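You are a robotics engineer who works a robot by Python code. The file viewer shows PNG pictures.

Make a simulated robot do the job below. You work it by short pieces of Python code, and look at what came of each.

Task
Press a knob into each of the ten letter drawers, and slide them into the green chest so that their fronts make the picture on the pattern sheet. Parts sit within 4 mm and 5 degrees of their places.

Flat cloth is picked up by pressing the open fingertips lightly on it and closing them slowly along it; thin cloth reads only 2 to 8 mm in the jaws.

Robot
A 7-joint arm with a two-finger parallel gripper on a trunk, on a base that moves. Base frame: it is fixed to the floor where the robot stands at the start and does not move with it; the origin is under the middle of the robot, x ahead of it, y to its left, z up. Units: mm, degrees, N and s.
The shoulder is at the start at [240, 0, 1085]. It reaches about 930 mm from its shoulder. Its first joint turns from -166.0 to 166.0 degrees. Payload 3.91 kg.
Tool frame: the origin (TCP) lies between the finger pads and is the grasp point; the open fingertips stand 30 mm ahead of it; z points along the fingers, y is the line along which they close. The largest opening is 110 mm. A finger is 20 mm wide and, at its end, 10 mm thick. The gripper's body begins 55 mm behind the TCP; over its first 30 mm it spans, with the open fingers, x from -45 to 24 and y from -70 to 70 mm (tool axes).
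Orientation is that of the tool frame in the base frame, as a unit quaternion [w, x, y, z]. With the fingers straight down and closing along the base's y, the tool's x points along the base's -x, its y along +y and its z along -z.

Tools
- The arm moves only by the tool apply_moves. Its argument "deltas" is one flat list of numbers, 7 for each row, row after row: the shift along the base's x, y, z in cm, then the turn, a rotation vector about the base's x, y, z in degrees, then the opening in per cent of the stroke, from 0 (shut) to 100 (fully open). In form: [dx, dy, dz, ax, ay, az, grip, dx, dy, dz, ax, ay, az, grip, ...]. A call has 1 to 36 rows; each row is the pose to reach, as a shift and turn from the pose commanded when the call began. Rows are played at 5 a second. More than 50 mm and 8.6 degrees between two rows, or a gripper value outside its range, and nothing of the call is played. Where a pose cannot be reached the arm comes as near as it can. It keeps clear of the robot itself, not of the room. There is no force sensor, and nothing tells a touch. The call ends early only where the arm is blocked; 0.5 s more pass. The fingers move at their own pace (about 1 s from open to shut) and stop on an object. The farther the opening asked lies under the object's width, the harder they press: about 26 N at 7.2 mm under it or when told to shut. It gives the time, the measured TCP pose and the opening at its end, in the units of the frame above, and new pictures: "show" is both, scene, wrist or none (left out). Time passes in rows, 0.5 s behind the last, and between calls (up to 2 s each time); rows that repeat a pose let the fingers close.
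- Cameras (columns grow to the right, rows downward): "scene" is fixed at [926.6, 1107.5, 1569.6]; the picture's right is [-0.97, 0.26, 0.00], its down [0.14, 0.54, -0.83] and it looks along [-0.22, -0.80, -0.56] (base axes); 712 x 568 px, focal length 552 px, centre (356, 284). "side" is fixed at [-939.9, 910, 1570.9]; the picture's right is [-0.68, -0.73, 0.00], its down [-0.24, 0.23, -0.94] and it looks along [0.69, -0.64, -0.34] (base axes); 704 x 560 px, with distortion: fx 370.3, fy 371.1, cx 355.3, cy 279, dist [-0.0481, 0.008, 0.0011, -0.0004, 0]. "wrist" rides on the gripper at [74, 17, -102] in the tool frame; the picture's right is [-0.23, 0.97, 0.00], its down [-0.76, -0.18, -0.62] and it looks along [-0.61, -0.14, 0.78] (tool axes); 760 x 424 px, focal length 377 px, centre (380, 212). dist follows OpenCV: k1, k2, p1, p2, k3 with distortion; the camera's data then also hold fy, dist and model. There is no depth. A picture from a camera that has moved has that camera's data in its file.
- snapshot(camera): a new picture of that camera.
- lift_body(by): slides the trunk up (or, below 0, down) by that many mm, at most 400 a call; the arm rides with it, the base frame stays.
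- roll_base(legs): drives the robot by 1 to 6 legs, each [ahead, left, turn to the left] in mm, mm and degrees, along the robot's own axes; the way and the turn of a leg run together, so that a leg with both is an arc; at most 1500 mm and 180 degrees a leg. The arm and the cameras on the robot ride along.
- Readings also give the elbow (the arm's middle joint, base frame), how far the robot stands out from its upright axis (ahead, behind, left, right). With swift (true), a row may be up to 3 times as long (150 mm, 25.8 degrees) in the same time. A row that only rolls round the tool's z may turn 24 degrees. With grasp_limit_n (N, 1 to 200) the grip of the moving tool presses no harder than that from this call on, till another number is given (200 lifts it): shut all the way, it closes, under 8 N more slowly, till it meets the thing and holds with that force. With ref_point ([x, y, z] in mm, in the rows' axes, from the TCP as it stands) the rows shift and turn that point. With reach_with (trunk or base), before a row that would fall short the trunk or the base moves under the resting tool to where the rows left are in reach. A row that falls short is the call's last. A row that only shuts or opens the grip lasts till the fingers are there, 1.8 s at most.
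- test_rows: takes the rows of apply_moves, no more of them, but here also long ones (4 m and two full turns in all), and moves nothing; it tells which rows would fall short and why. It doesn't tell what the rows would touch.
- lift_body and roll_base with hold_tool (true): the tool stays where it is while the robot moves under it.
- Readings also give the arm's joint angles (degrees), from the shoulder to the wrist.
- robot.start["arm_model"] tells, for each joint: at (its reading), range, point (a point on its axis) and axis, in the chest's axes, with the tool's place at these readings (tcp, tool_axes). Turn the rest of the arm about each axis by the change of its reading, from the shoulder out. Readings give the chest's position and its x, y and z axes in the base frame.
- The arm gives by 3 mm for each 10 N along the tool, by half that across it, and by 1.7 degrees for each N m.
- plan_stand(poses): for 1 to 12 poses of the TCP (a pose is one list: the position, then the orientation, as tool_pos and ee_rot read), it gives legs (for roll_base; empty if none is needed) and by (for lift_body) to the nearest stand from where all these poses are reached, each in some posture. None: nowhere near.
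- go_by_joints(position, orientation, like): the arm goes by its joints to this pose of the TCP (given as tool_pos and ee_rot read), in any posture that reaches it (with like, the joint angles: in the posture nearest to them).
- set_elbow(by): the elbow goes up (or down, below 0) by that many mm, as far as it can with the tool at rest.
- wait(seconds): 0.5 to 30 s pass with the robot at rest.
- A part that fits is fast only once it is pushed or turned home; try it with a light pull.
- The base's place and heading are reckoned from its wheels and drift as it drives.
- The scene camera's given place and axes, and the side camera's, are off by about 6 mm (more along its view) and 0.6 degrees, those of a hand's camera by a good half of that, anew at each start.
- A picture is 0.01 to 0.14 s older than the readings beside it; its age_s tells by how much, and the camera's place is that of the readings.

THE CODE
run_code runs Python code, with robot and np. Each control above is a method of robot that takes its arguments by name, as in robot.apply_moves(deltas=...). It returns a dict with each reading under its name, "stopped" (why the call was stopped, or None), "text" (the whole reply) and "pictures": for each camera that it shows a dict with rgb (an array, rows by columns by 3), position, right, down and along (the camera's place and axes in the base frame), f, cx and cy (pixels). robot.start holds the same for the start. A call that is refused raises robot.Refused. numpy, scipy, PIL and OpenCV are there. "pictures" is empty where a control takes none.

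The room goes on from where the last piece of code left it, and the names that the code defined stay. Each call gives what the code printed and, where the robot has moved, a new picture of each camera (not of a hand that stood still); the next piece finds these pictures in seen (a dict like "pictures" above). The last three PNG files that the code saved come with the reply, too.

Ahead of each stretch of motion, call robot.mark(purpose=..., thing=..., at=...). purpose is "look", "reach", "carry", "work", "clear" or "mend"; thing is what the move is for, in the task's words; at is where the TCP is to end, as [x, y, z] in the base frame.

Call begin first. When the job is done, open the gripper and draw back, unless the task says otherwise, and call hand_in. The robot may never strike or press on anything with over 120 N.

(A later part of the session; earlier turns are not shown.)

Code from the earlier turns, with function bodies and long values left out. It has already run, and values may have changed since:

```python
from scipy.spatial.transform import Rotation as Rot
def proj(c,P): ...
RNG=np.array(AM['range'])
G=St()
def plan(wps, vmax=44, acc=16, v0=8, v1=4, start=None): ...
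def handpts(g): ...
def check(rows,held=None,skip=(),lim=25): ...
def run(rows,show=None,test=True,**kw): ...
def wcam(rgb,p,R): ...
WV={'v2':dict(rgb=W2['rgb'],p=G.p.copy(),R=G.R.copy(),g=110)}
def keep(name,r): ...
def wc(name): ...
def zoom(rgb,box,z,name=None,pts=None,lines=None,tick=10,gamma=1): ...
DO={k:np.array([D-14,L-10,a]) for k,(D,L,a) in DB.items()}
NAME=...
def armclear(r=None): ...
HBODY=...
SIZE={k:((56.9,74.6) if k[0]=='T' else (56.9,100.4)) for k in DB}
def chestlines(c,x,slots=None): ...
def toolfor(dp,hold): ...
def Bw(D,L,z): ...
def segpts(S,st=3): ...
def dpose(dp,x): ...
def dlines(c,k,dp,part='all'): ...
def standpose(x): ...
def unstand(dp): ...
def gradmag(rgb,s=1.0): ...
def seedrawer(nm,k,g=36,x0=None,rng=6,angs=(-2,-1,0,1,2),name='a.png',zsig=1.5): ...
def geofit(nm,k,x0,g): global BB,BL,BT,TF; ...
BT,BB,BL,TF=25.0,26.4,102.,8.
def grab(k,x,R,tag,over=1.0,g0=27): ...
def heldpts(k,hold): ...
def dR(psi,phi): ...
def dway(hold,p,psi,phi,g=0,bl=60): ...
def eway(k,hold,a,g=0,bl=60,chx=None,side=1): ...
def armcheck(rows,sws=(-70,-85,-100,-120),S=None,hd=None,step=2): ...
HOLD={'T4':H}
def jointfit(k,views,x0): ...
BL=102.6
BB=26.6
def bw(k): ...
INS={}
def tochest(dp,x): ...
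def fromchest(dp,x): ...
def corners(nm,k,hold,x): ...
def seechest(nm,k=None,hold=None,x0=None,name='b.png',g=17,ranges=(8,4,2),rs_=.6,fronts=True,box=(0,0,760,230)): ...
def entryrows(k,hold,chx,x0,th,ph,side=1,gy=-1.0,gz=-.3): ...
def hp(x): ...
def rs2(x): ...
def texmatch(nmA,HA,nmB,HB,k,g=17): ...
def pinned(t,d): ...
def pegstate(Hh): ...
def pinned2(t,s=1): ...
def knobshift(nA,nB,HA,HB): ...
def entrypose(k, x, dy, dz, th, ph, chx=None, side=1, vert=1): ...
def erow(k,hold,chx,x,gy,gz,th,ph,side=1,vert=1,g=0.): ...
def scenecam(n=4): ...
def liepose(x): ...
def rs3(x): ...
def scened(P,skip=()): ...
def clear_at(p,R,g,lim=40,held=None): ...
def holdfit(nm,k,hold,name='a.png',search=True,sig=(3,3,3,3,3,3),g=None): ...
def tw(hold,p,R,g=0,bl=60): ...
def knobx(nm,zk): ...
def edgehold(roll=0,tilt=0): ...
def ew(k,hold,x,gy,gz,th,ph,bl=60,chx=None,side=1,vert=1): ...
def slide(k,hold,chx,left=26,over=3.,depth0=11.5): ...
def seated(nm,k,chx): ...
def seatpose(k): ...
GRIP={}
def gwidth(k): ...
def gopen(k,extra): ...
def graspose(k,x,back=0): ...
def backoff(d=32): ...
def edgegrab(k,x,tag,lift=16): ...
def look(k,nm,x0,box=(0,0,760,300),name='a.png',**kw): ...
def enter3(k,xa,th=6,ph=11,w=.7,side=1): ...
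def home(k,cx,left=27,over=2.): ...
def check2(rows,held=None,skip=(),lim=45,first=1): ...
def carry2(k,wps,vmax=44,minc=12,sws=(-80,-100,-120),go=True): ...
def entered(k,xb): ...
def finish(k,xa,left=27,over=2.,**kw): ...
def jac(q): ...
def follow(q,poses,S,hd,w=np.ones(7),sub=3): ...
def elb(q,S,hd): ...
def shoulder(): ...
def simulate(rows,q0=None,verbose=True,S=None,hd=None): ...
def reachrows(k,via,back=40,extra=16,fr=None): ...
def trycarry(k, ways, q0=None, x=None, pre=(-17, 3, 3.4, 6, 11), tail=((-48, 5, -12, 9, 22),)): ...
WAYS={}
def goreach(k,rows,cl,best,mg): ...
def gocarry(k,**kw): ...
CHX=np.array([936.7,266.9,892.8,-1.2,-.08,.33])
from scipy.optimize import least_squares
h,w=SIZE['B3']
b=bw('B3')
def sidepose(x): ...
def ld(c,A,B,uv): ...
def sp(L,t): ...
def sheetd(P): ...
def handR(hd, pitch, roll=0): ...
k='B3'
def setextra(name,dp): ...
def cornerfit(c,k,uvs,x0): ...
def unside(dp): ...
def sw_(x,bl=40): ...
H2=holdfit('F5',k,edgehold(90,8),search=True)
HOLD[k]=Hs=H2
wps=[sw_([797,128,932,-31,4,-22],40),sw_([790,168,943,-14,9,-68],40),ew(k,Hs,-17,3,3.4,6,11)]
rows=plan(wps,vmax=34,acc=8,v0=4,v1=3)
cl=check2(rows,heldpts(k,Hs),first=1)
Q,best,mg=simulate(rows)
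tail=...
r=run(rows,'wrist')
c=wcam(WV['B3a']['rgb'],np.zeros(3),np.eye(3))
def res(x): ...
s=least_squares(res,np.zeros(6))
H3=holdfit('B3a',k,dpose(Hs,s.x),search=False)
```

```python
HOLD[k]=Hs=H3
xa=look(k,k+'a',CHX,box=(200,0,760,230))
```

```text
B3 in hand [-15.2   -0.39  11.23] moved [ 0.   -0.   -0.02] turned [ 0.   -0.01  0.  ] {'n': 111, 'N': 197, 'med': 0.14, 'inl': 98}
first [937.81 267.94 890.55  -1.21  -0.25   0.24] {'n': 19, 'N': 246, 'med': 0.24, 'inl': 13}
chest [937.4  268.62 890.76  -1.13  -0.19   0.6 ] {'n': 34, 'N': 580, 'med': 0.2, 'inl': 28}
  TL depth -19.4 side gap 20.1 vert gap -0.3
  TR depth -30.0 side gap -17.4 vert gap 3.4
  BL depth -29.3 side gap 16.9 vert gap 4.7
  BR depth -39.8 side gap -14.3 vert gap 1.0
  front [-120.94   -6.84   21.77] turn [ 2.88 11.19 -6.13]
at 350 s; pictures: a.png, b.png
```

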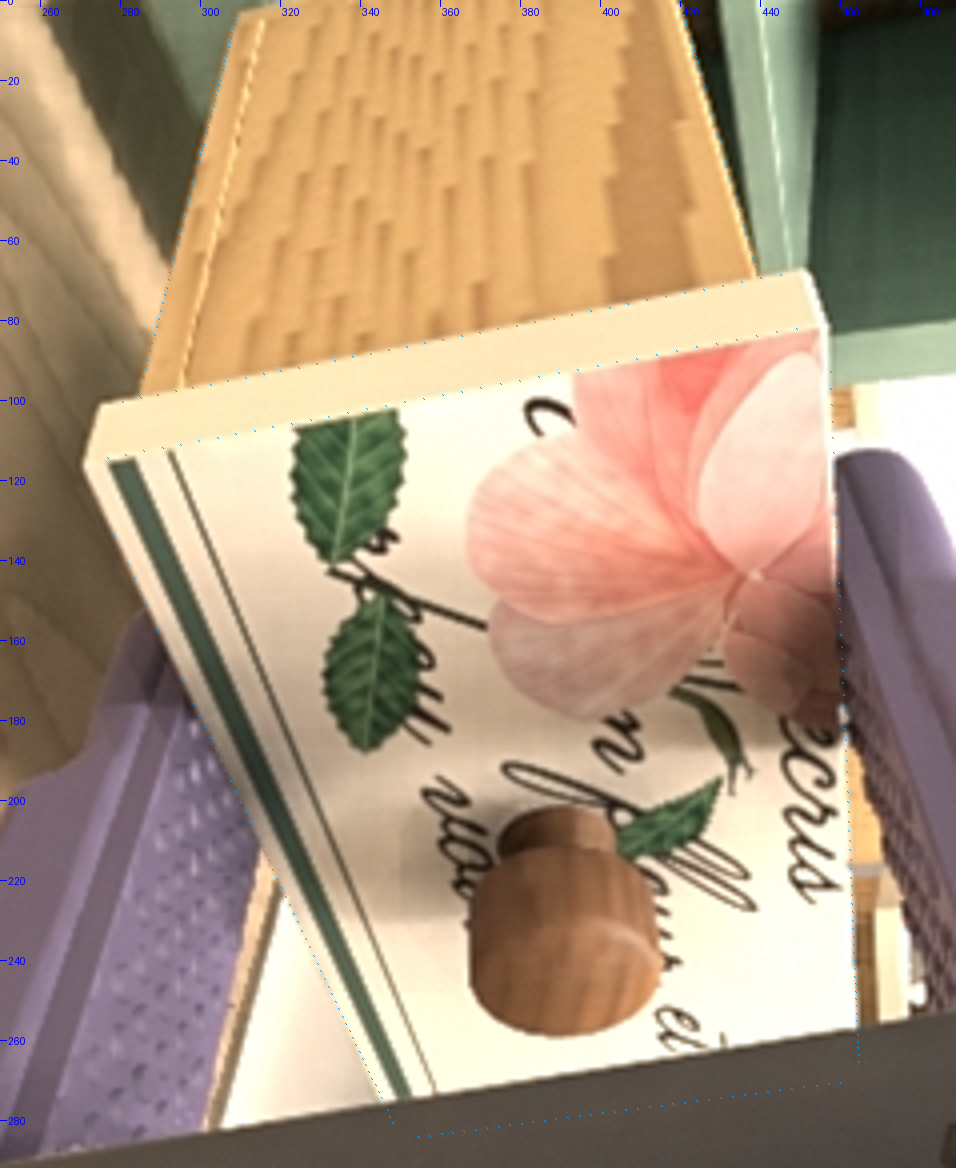

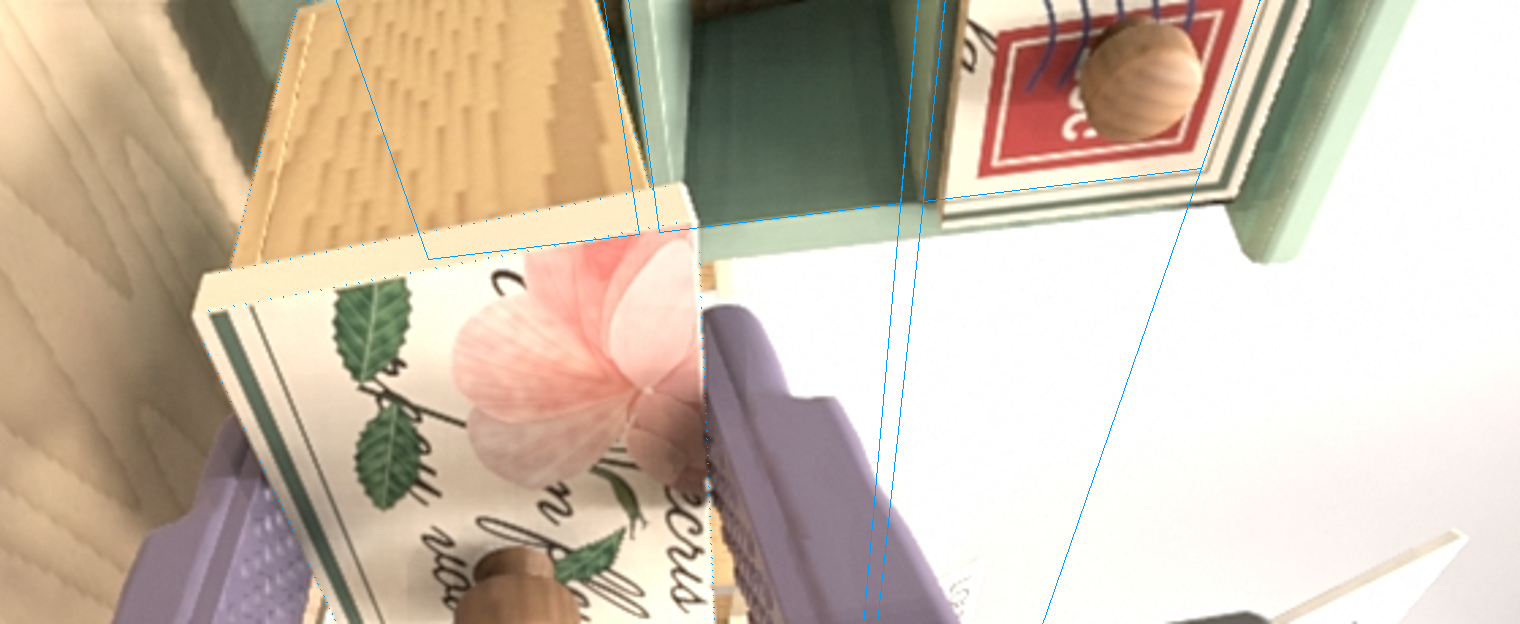

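```python
cx=CHX+(xa-CHX)*.5; cx[3:]=CHX[3:]
e=erow(k,Hs,cx,-13,3,3.4,6,11); rows=plan([e],vmax=8,acc=4,v0=4,v1=3); print(len(rows),check(rows,heldpts(k,Hs)))
r=run(rows,'wrist'); keep(k+'a2',r)
xa2=look(k,k+'a2',CHX,box=(200,0,760,230),name=None)
c=wc(k+'a2'); zoom(c['rgb'],(400,0,720,130),4.6,'a.png',lines=chestlines(c,xa2),tick=0,gamma=1)
```

```text
4 {'chest': (12, 3), 'in M2': (11, 3)}
t 351.2 n 4 stopped None cmd [805.85 193.75 939.21] err [-2.24 -1.31  0.79] rot [-0.05  0.09  0.2 ] grip 56.7 elbow [ 274.  118. 1003.] sz 1138.1 q [-92, 69, 105, 122, 44, 34, -19]
B3 in hand [-15.27  -0.46  11.44] moved [-0.07 -0.07  0.21] turned [-0.02  0.11  0.08] {'n': 108, 'N': 197, 'med': 0.16, 'inl': 95}
first [938.58 268.64 890.31  -1.22  -0.18   0.01] {'n': 13, 'N': 228, 'med': 0.29, 'inl': 11}
chest [936.86 270.14 890.78  -1.15   0.25   0.39] {'n': 31, 'N': 555, 'med': 0.16, 'inl': 26}
  TL depth -13.0 side gap 5.3 vert gap 2.4
  TR depth -22.9 side gap -2.7 vert gap 2.5
  BL depth -22.5 side gap 4.2 vert gap 1.9
  BR depth -32.4 side gap -1.7 vert gap 1.8
  front [-114.26    6.96   19.6 ] turn [ 0.62 10.63 -5.94]
at 351 s; pictures: scene, wrist, side, b.png, a.png
```

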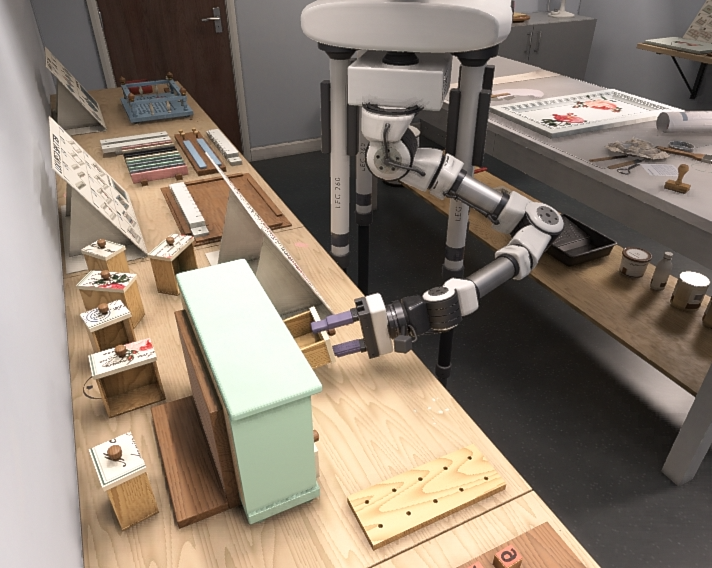

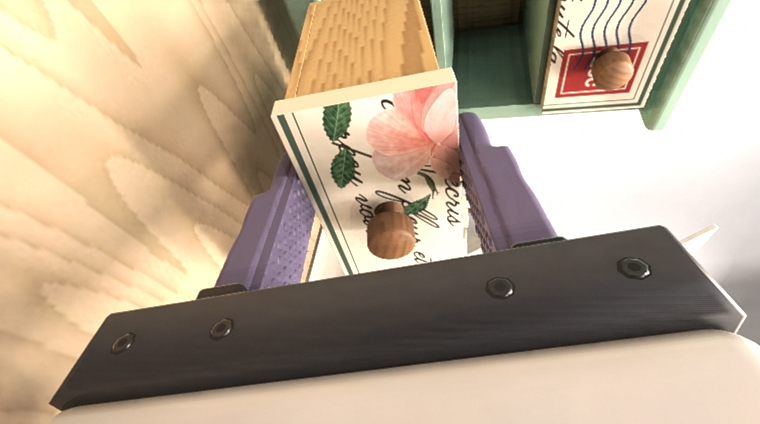

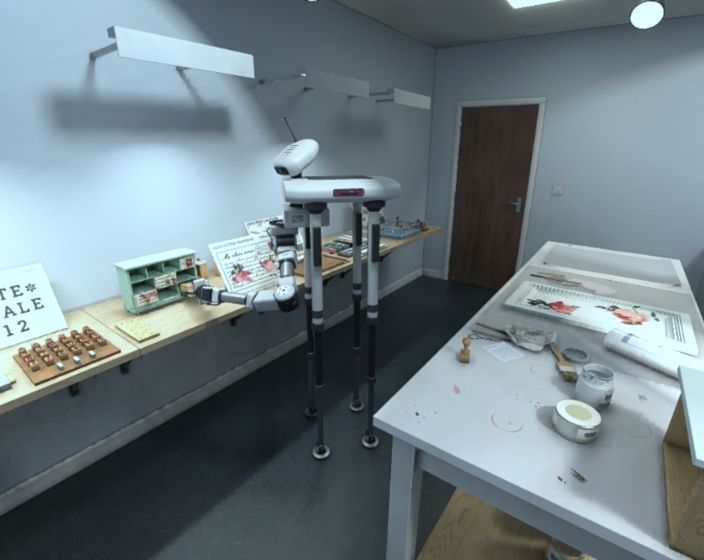

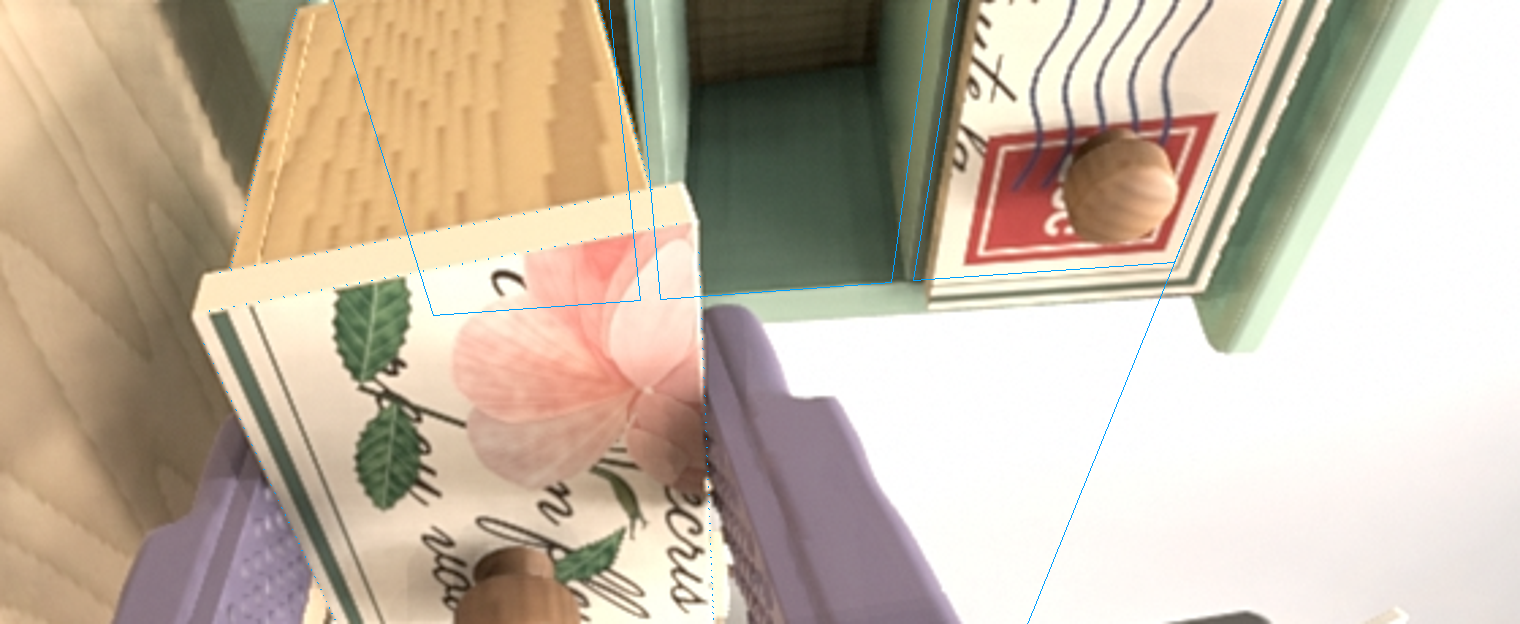

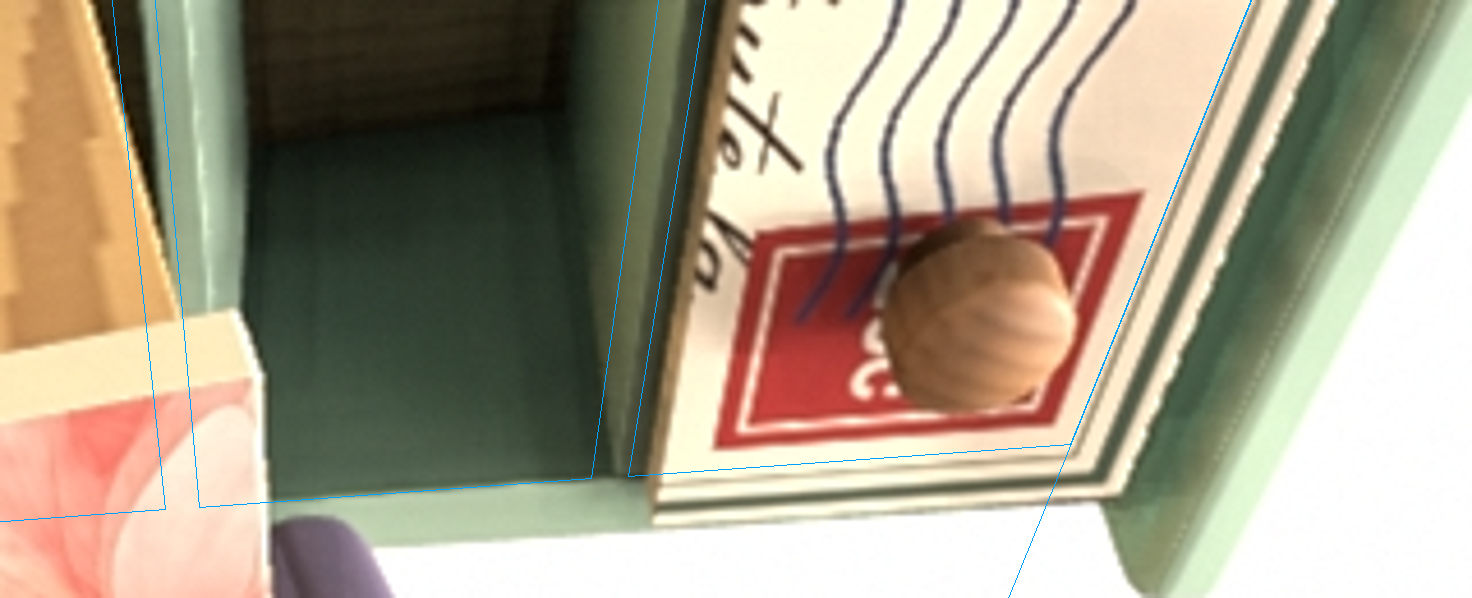

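```python
for nm in(k+'a',k+'a2'):
    x0=CHX+[0,2,1.2,0,0,0]; x=seechest(nm,k,HOLD[k],x0=x0,g=57,ranges=(2.5,2,1.5),fronts=2,name=None,rs_=.3)
c=wc(k+'a2'); L=chestlines(c,x)+dlines(c,'T4',fromchest(INS['T4'],x),'front'); zoom(c['rgb'],(400,0,720,130),4.6,'a.png',lines=L,tick=0,gamma=.8); corners(k+'a2',k,HOLD[k],x)
```

```text
first [937.27 269.36 894.16  -1.22   0.07   0.26] {'n': 43, 'N': 468, 'med': 0.22, 'inl': 35}
chest [937.   270.26 894.37  -1.2   -0.02   0.44] {'n': 42, 'N': 592, 'med': 0.1, 'inl': 42}
first [938.24 267.51 893.66  -1.28  -0.01   0.07] {'n': 49, 'N': 451, 'med': 0.13, 'inl': 45}
chest [937.39 267.81 893.48  -1.25   0.16   0.05] {'n': 55, 'N': 563, 'med': 0.15, 'inl': 53}
  TL depth -13.4 side gap 3.3 vert gap 5.4
  TR depth -23.1 side gap -0.8 vert gap 6.1
  BL depth -23.0 side gap 1.9 vert gap -1.2
  BR depth -32.7 side gap 0.6 vert gap -1.8
  front [-114.59    8.78   16.51] turn [ 0.95 10.74 -5.8 ]
at 351 s; pictures: a.png
```

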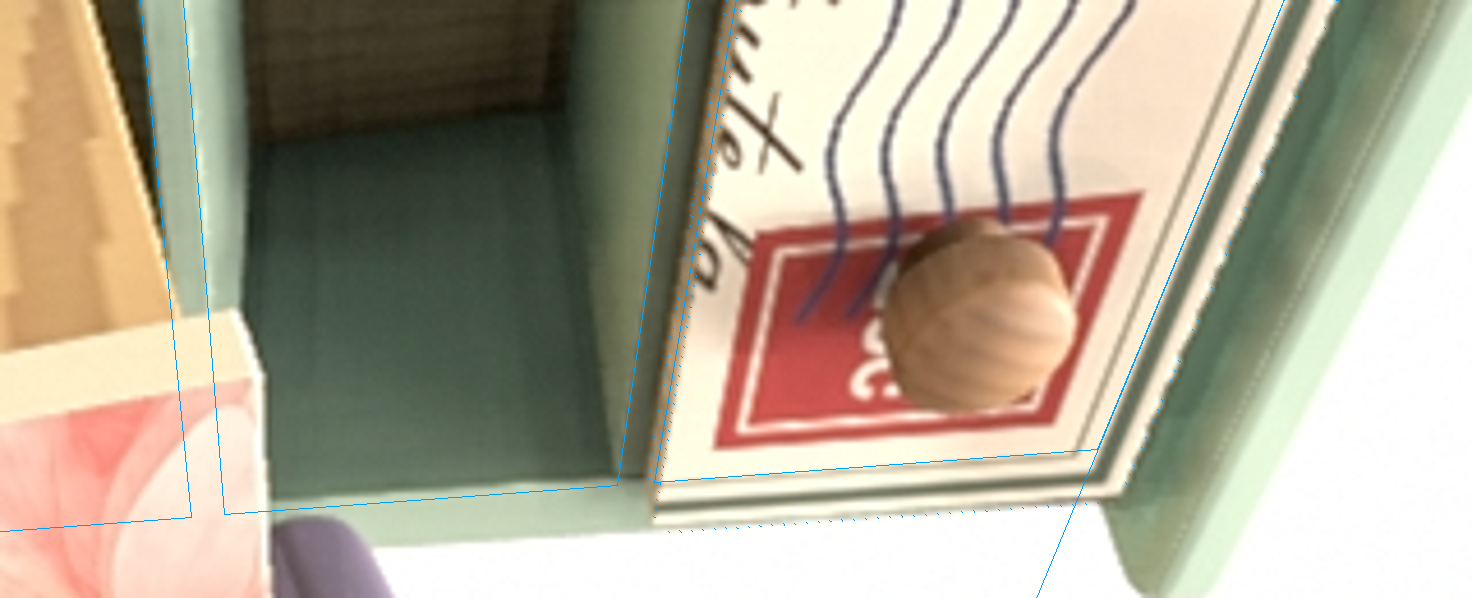

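```python
xa=np.r_[937.4,268.5,893.8,CHX[3:]]
robot.mark(purpose='carry',thing='drawer '+NAME[k],at=Bw(*erow(k,HOLD[k],xa,11.5,1,1.6,0,0)[0]).tolist())
cx,xb=enter3(k,xa,w=1.); print(entered(k,xb))
```

```text
cx [937.4  268.5  893.8   -1.2   -0.08   0.33] {'table': (11, 9)}
t 353.4 n 10 stopped None cmd [835.73 184.02 921.39] err [-0.14  1.06 -1.99] rot [-0.37  0.01  0.02] grip 56.5 elbow [302.  81. 919.] sz 1138.1 q [-95, 55, 109, 120, 46, 30, -9]
B3 in hand [-15.61  -0.72  12.29] moved [-0.34 -0.25  0.85] turned [-0.03  0.03  0.01] {'n': 98, 'N': 197, 'med': 0.18, 'inl': 88}
first [935.55 268.32 897.94  -1.18  -0.15   0.42] {'n': 21, 'N': 224, 'med': 0.09, 'inl': 20}
chest [934.71 268.89 897.56  -1.55   0.01   0.48] {'n': 60, 'N': 530, 'med': 0.16, 'inl': 55}
  TL depth 15.2 side gap 1.6 vert gap 5.4
  TR depth 15.8 side gap 0.4 vert gap 5.2
  BL depth 15.3 side gap 1.7 vert gap -2.0
  BR depth 16.0 side gap 0.3 vert gap -1.8
  front [-78.42  -1.31  -2.83] turn [-0.14 -0.12  0.39]
True
at 353 s; pictures: scene, wrist, side, b.png
```

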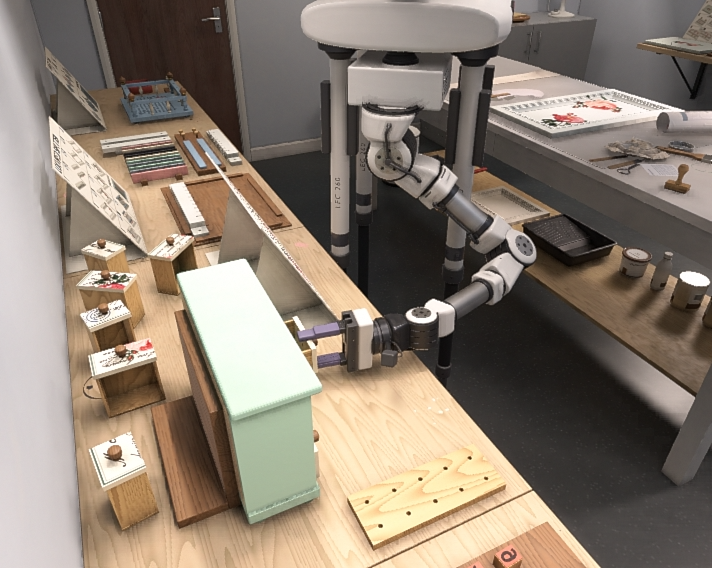

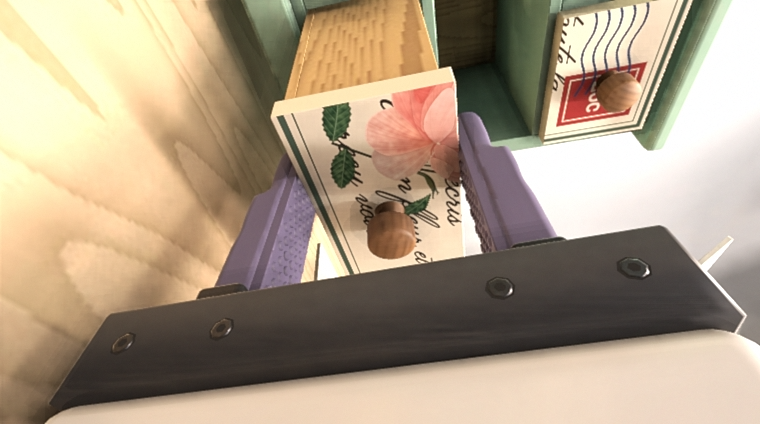

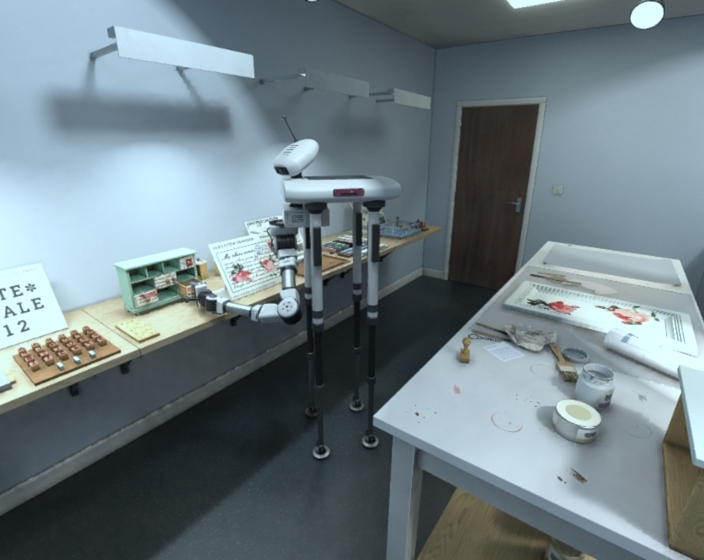

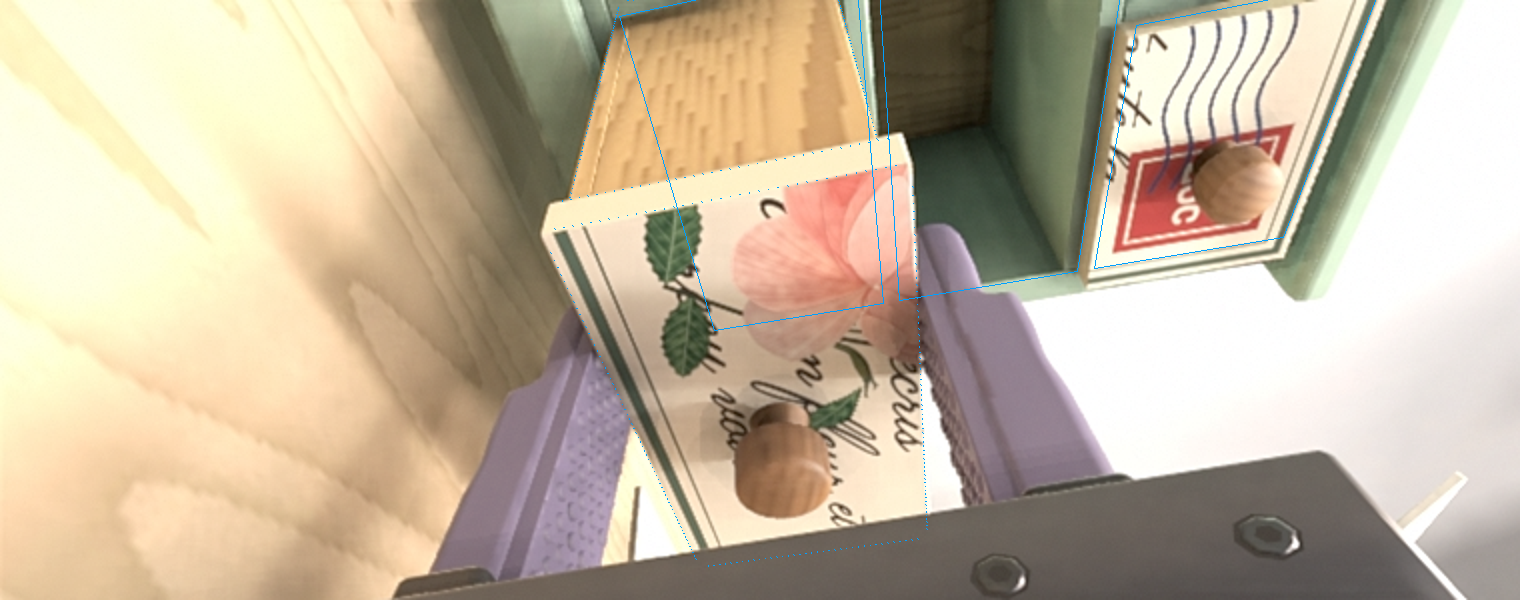

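```python
x=seechest(k+'b',k,HOLD[k],x0=xa+[0,0,.5,0,0,0],g=57,ranges=(2.5,2,1.5),fronts=2,name=None,rs_=.3); corners(k+'b',k,HOLD[k],x)
c=wc(k+'b'); zoom(c['rgb'],(260,0,700,170),3.4,'a.png',lines=chestlines(c,x),tick=0,gamma=.8)
```

```text
first [936.6  269.05 894.34  -1.04  -0.17   0.25] {'n': 49, 'N': 444, 'med': 0.09, 'inl': 47}
chest [937.53 268.93 894.8   -1.12  -0.3    0.34] {'n': 51, 'N': 523, 'med': 0.11, 'inl': 49}
  TL depth 12.2 side gap 1.9 vert gap 2.8
  TR depth 12.2 side gap 0.1 vert gap 2.8
  BL depth 12.1 side gap 1.9 vert gap 0.5
  BR depth 12.0 side gap 0.1 vert gap 0.5
  front [-81.88  -0.78   0.18] turn [-0.01  0.2  -0.05]
at 353 s; pictures: a.png
```

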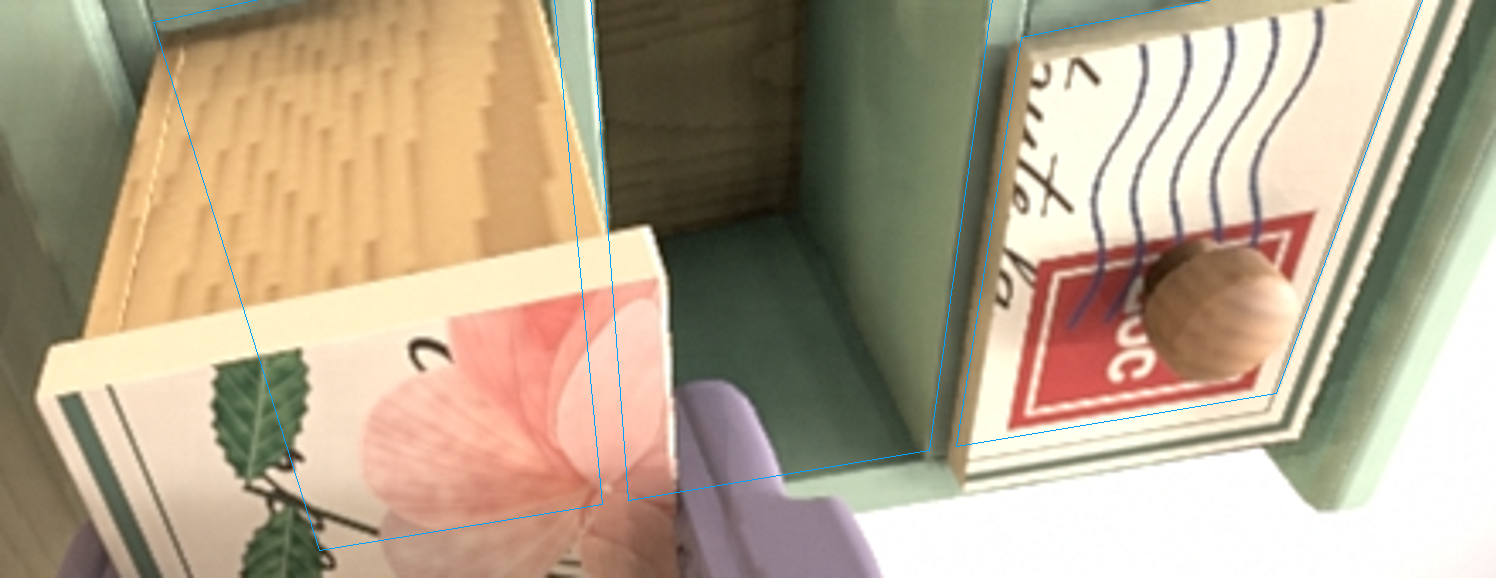

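```python
def tipdepth(hold,gap):
    T=np.array([[sx*9,sy*(gap/2+e_),29.4] for sx in(1,-1) for sy in(1,-1) for e_ in(0,8)]); return (-((T-hold[0])@hold[1])[:,2]).max()
def slide(k,hold,chx,left=26,over=3.,depth0=11.5):
    sp,sR=seatpose(k); home=BL-TF
    def tp(d,dz): return toolfor(fromchest((sp+[d-home,0,dz],sR),chx),hold)
    a=tp(home-left,1.1); rows=plan([(a[0],a[1],0.)],vmax=15,acc=5,v0=5,v1=4)
    go=gopen(k,8); rows+=[(a[0],a[1],go)]
    gp=gopen(k,-18); tipin=tipdepth(hold,gp*1.1); b=tp(home-left-tipin-5,1.1)
    rows+=plan([(b[0],b[1],go)],vmax=14,acc=8,v0=7,v1=6,start=rows[-1])+[(b[0],b[1],gp)]
    e=tp(home-tipin+over,1.1)
    rows+=plan([(e[0],e[1],gp)],vmax=11,acc=5,v0=5,v1=2,start=rows[-1])
    return rows
print(tipdepth(HOLD[k],39),29.4-HOLD[k][0][2])
c2=np.r_[937.1,268.6,894.1,CHX[3:]]
rows=slide(k,HOLD[k],c2,left=26,over=2.3); print(check(rows,lim=25)); simulate(rows)
home(k,c2,26,2.3)
```

```text
21.24315910247363 17.10948276288302
{'table': (11, 0), 'chest': (4, 7)}
 arm {'up': ('table', 232, 18), 'el': ('table', 234, 18), 'fo': ('table', 28, 1), 'self': ('', 38, 0)} margins [ 71.  69.  38.  27. 116.  86. 160.] step 2 end q [-82.  54. 105. 116.  48.  23. -12.] elbow [349. 123. 921.]
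19 {'table': (11, 0), 'chest': (4, 7)}
t 358.6 n 19 stopped None cmd [898.21 183.29 922.07] err [-2.91 -1.05  0.53] rot [-0.33 -0.09 -0.12] grip 38.3 elbow [346. 121. 923.] sz 1139.0 q [-82, 55, 106, 117, 47, 23, -12]
first [936.71 269.39 895.9   -0.51   0.52   0.37] {'n': 51, 'N': 200, 'med': 0.23, 'inl': 48}
chest [936.17 269.6  895.8   -0.44   0.6    0.39] {'n': 53, 'N': 298, 'med': 0.24, 'inl': 50}
B3 off its seat [ 0.44  1.03 -0.6 ] turn [0.49 0.33 1.69] {'n': 69, 'N': 120, 'med': 0.17, 'inl': 56} front in tool [-10.4   -0.45  31.8 ]
at 359 s; pictures: scene, wrist, side, a.png
```

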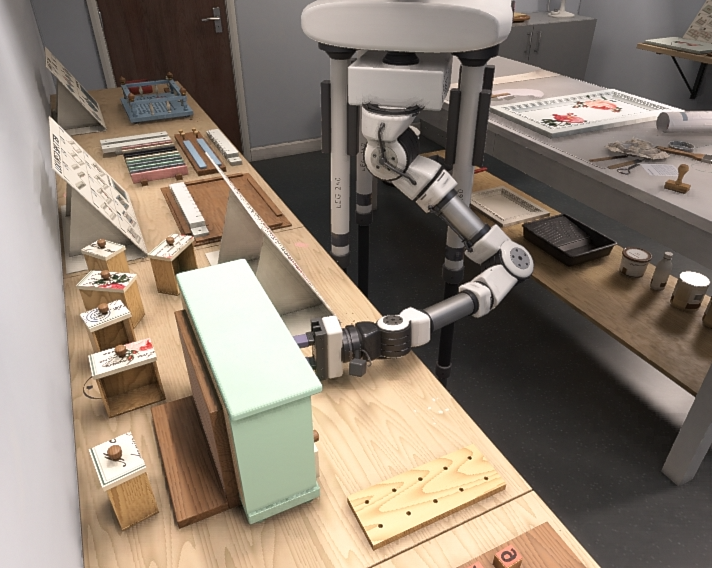

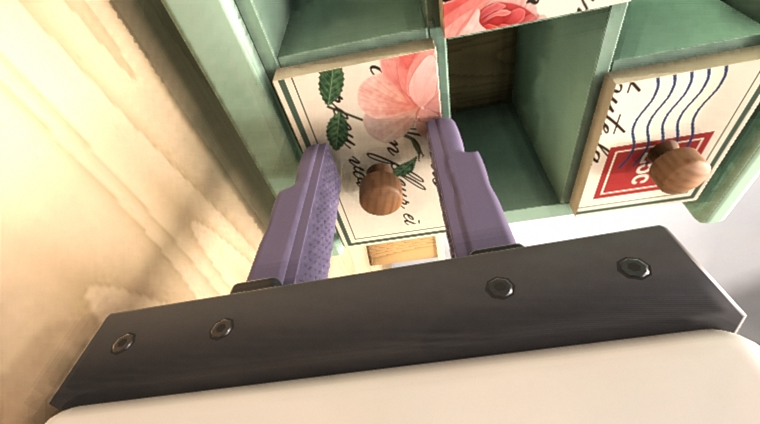

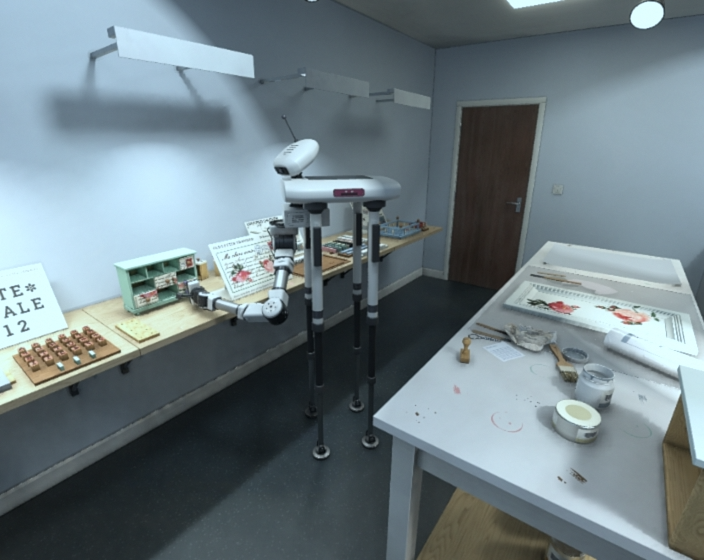

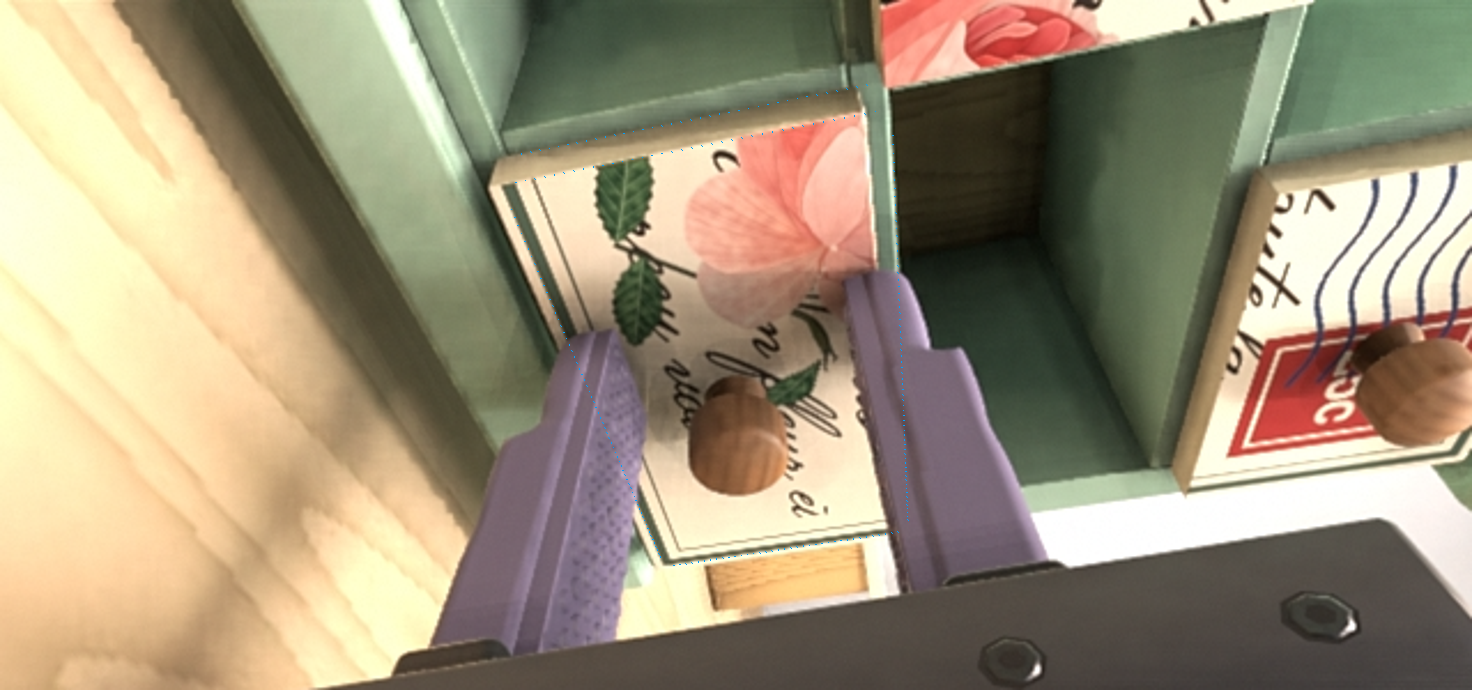

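```python
sc=scenecam(6); L=[]
for j in DO:
    p,R=standpose([*DO[j],954]); hh,ww=SIZE[j]; L.append(proj(sc,[p+R@[a_*hh/2,b_*ww/2,0] for a_,b_ in((1,1),(-1,1),(-1,-1),(1,-1),(1,1))]))
zoom(sc['rgb'],(60,220,240,540),3.4,'a.png',lines=L,tick=0)
k='M3'; GRIP[k]=(0,0); print(GRIP,WAYS.keys())
via=[((825,185,1010),.05,60),((850,165,1170),.42,90),((1040,110,1175),.9,80)]
rows,cl,Q,best,mg=reachrows(k,via)
WAYS[k]=[((1146,92,1110),91,88,50),((1040,120,1215),62,62),((895,160,1225),25,34),((772,182,1190),2,18,70),((768,180,1070),-5,14)]
trycarry(k,WAYS[k],Q[-1]);
```

```text
{'B1': (90, -7), 'M2': (0, 0), 'B3': (90, 9), 'M3': (0, 0)} dict_keys(['B3'])
20 {'table': (33, 2), 'chest': (5, 14), 'in M2': (44, 2), 'in B3': (19, 2), 'in T4': (38, 3), 'bookend': (27, 15), 'wall': (32, 19), 'M3': (19, 19)}
 arm {'up': ('sheet', 126, 19), 'el': ('sheet', 103, 19), 'fo': ('table', 29, 0), 'self': ('', 17, 8)} margins [ 75. -25.  14.  13. 117.  35.  80.] step 17 end q [ 12. 116. 133.  55.  43.  75. -92.] elbow [ 794.   72. 1274.]
27 {'table': (30, 1), 'wall': (37, 1), 'bookend': (5, 6), 'chest': (-3, 8), 'in T4': (13, 26), 'in M2': (11, 26), 'in B3': (19, 26)}
 arm {'up': ('sheet', 118, 0), 'el': ('sheet', 95, 0), 'fo': ('wall', 58, 0), 'self': ('', -91, 16)} margins [116. -67. -63.   6.  62.  24.  -1.] step 45 end q [  -6.  138.  200.  135. -102.   91.  173.] elbow [ 655.  111. 1385.]
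 then in: arm {'up': ('sheet', 225, 3), 'el': ('sheet', 210, 3), 'fo': ('sheet', 81, 3), 'self': ('', 98, 0)} margins [157. -15. -52.  13.  38.  15.  -9.] step 11 end q [  -0.  129.  185.  128. -126.   92.  177.] elbow [ 706.  119. 1339.]
at 359 s; pictures: a.png
```

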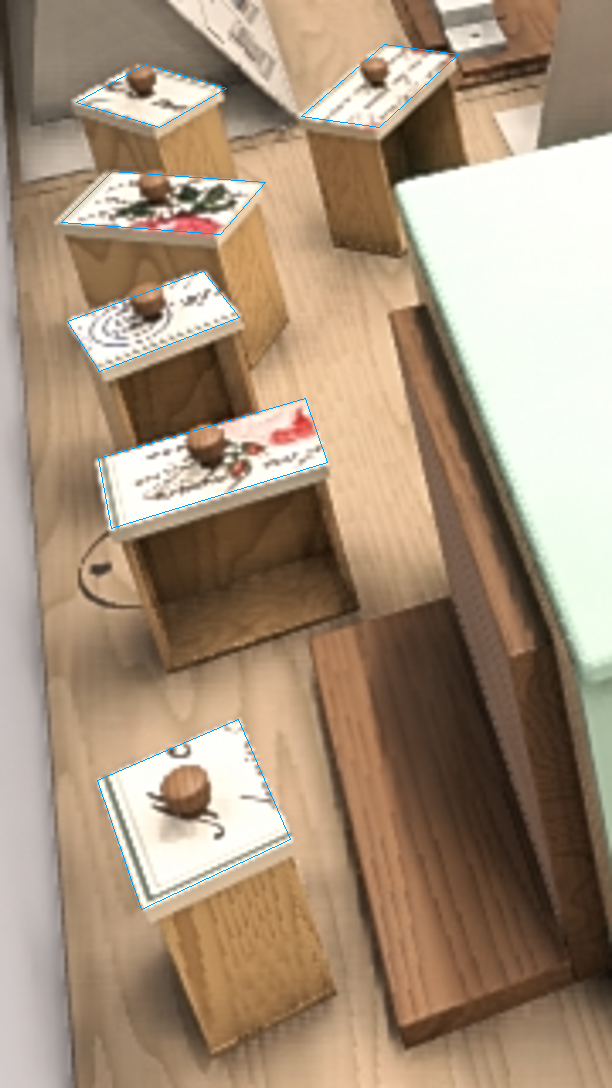

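```python
import time
print(RNG, len(HBODY), len(handpts(50)), len(heldpts('M3',edgehold())))
t0=time.time(); simulate(rows,verbose=False); print(time.time()-t0); t0=time.time(); check2(rows); print(time.time()-t0); t0=time.time(); plan([(v[0],G.R) for v in via]); print(time.time()-t0)
import os; print(os.cpu_count())
```

```text
[[-164.  164.]
 [ -66.  124.]
 [-147.  147.]
 [   2.  147.]
 [-164.  164.]
 [-115.  115.]
 [-172.  172.]] 612 888 716
0.5062222480773926
0.39498353004455566
0.1687936782836914
2
at 359 s; pictures: none, as the robot has not moved
```

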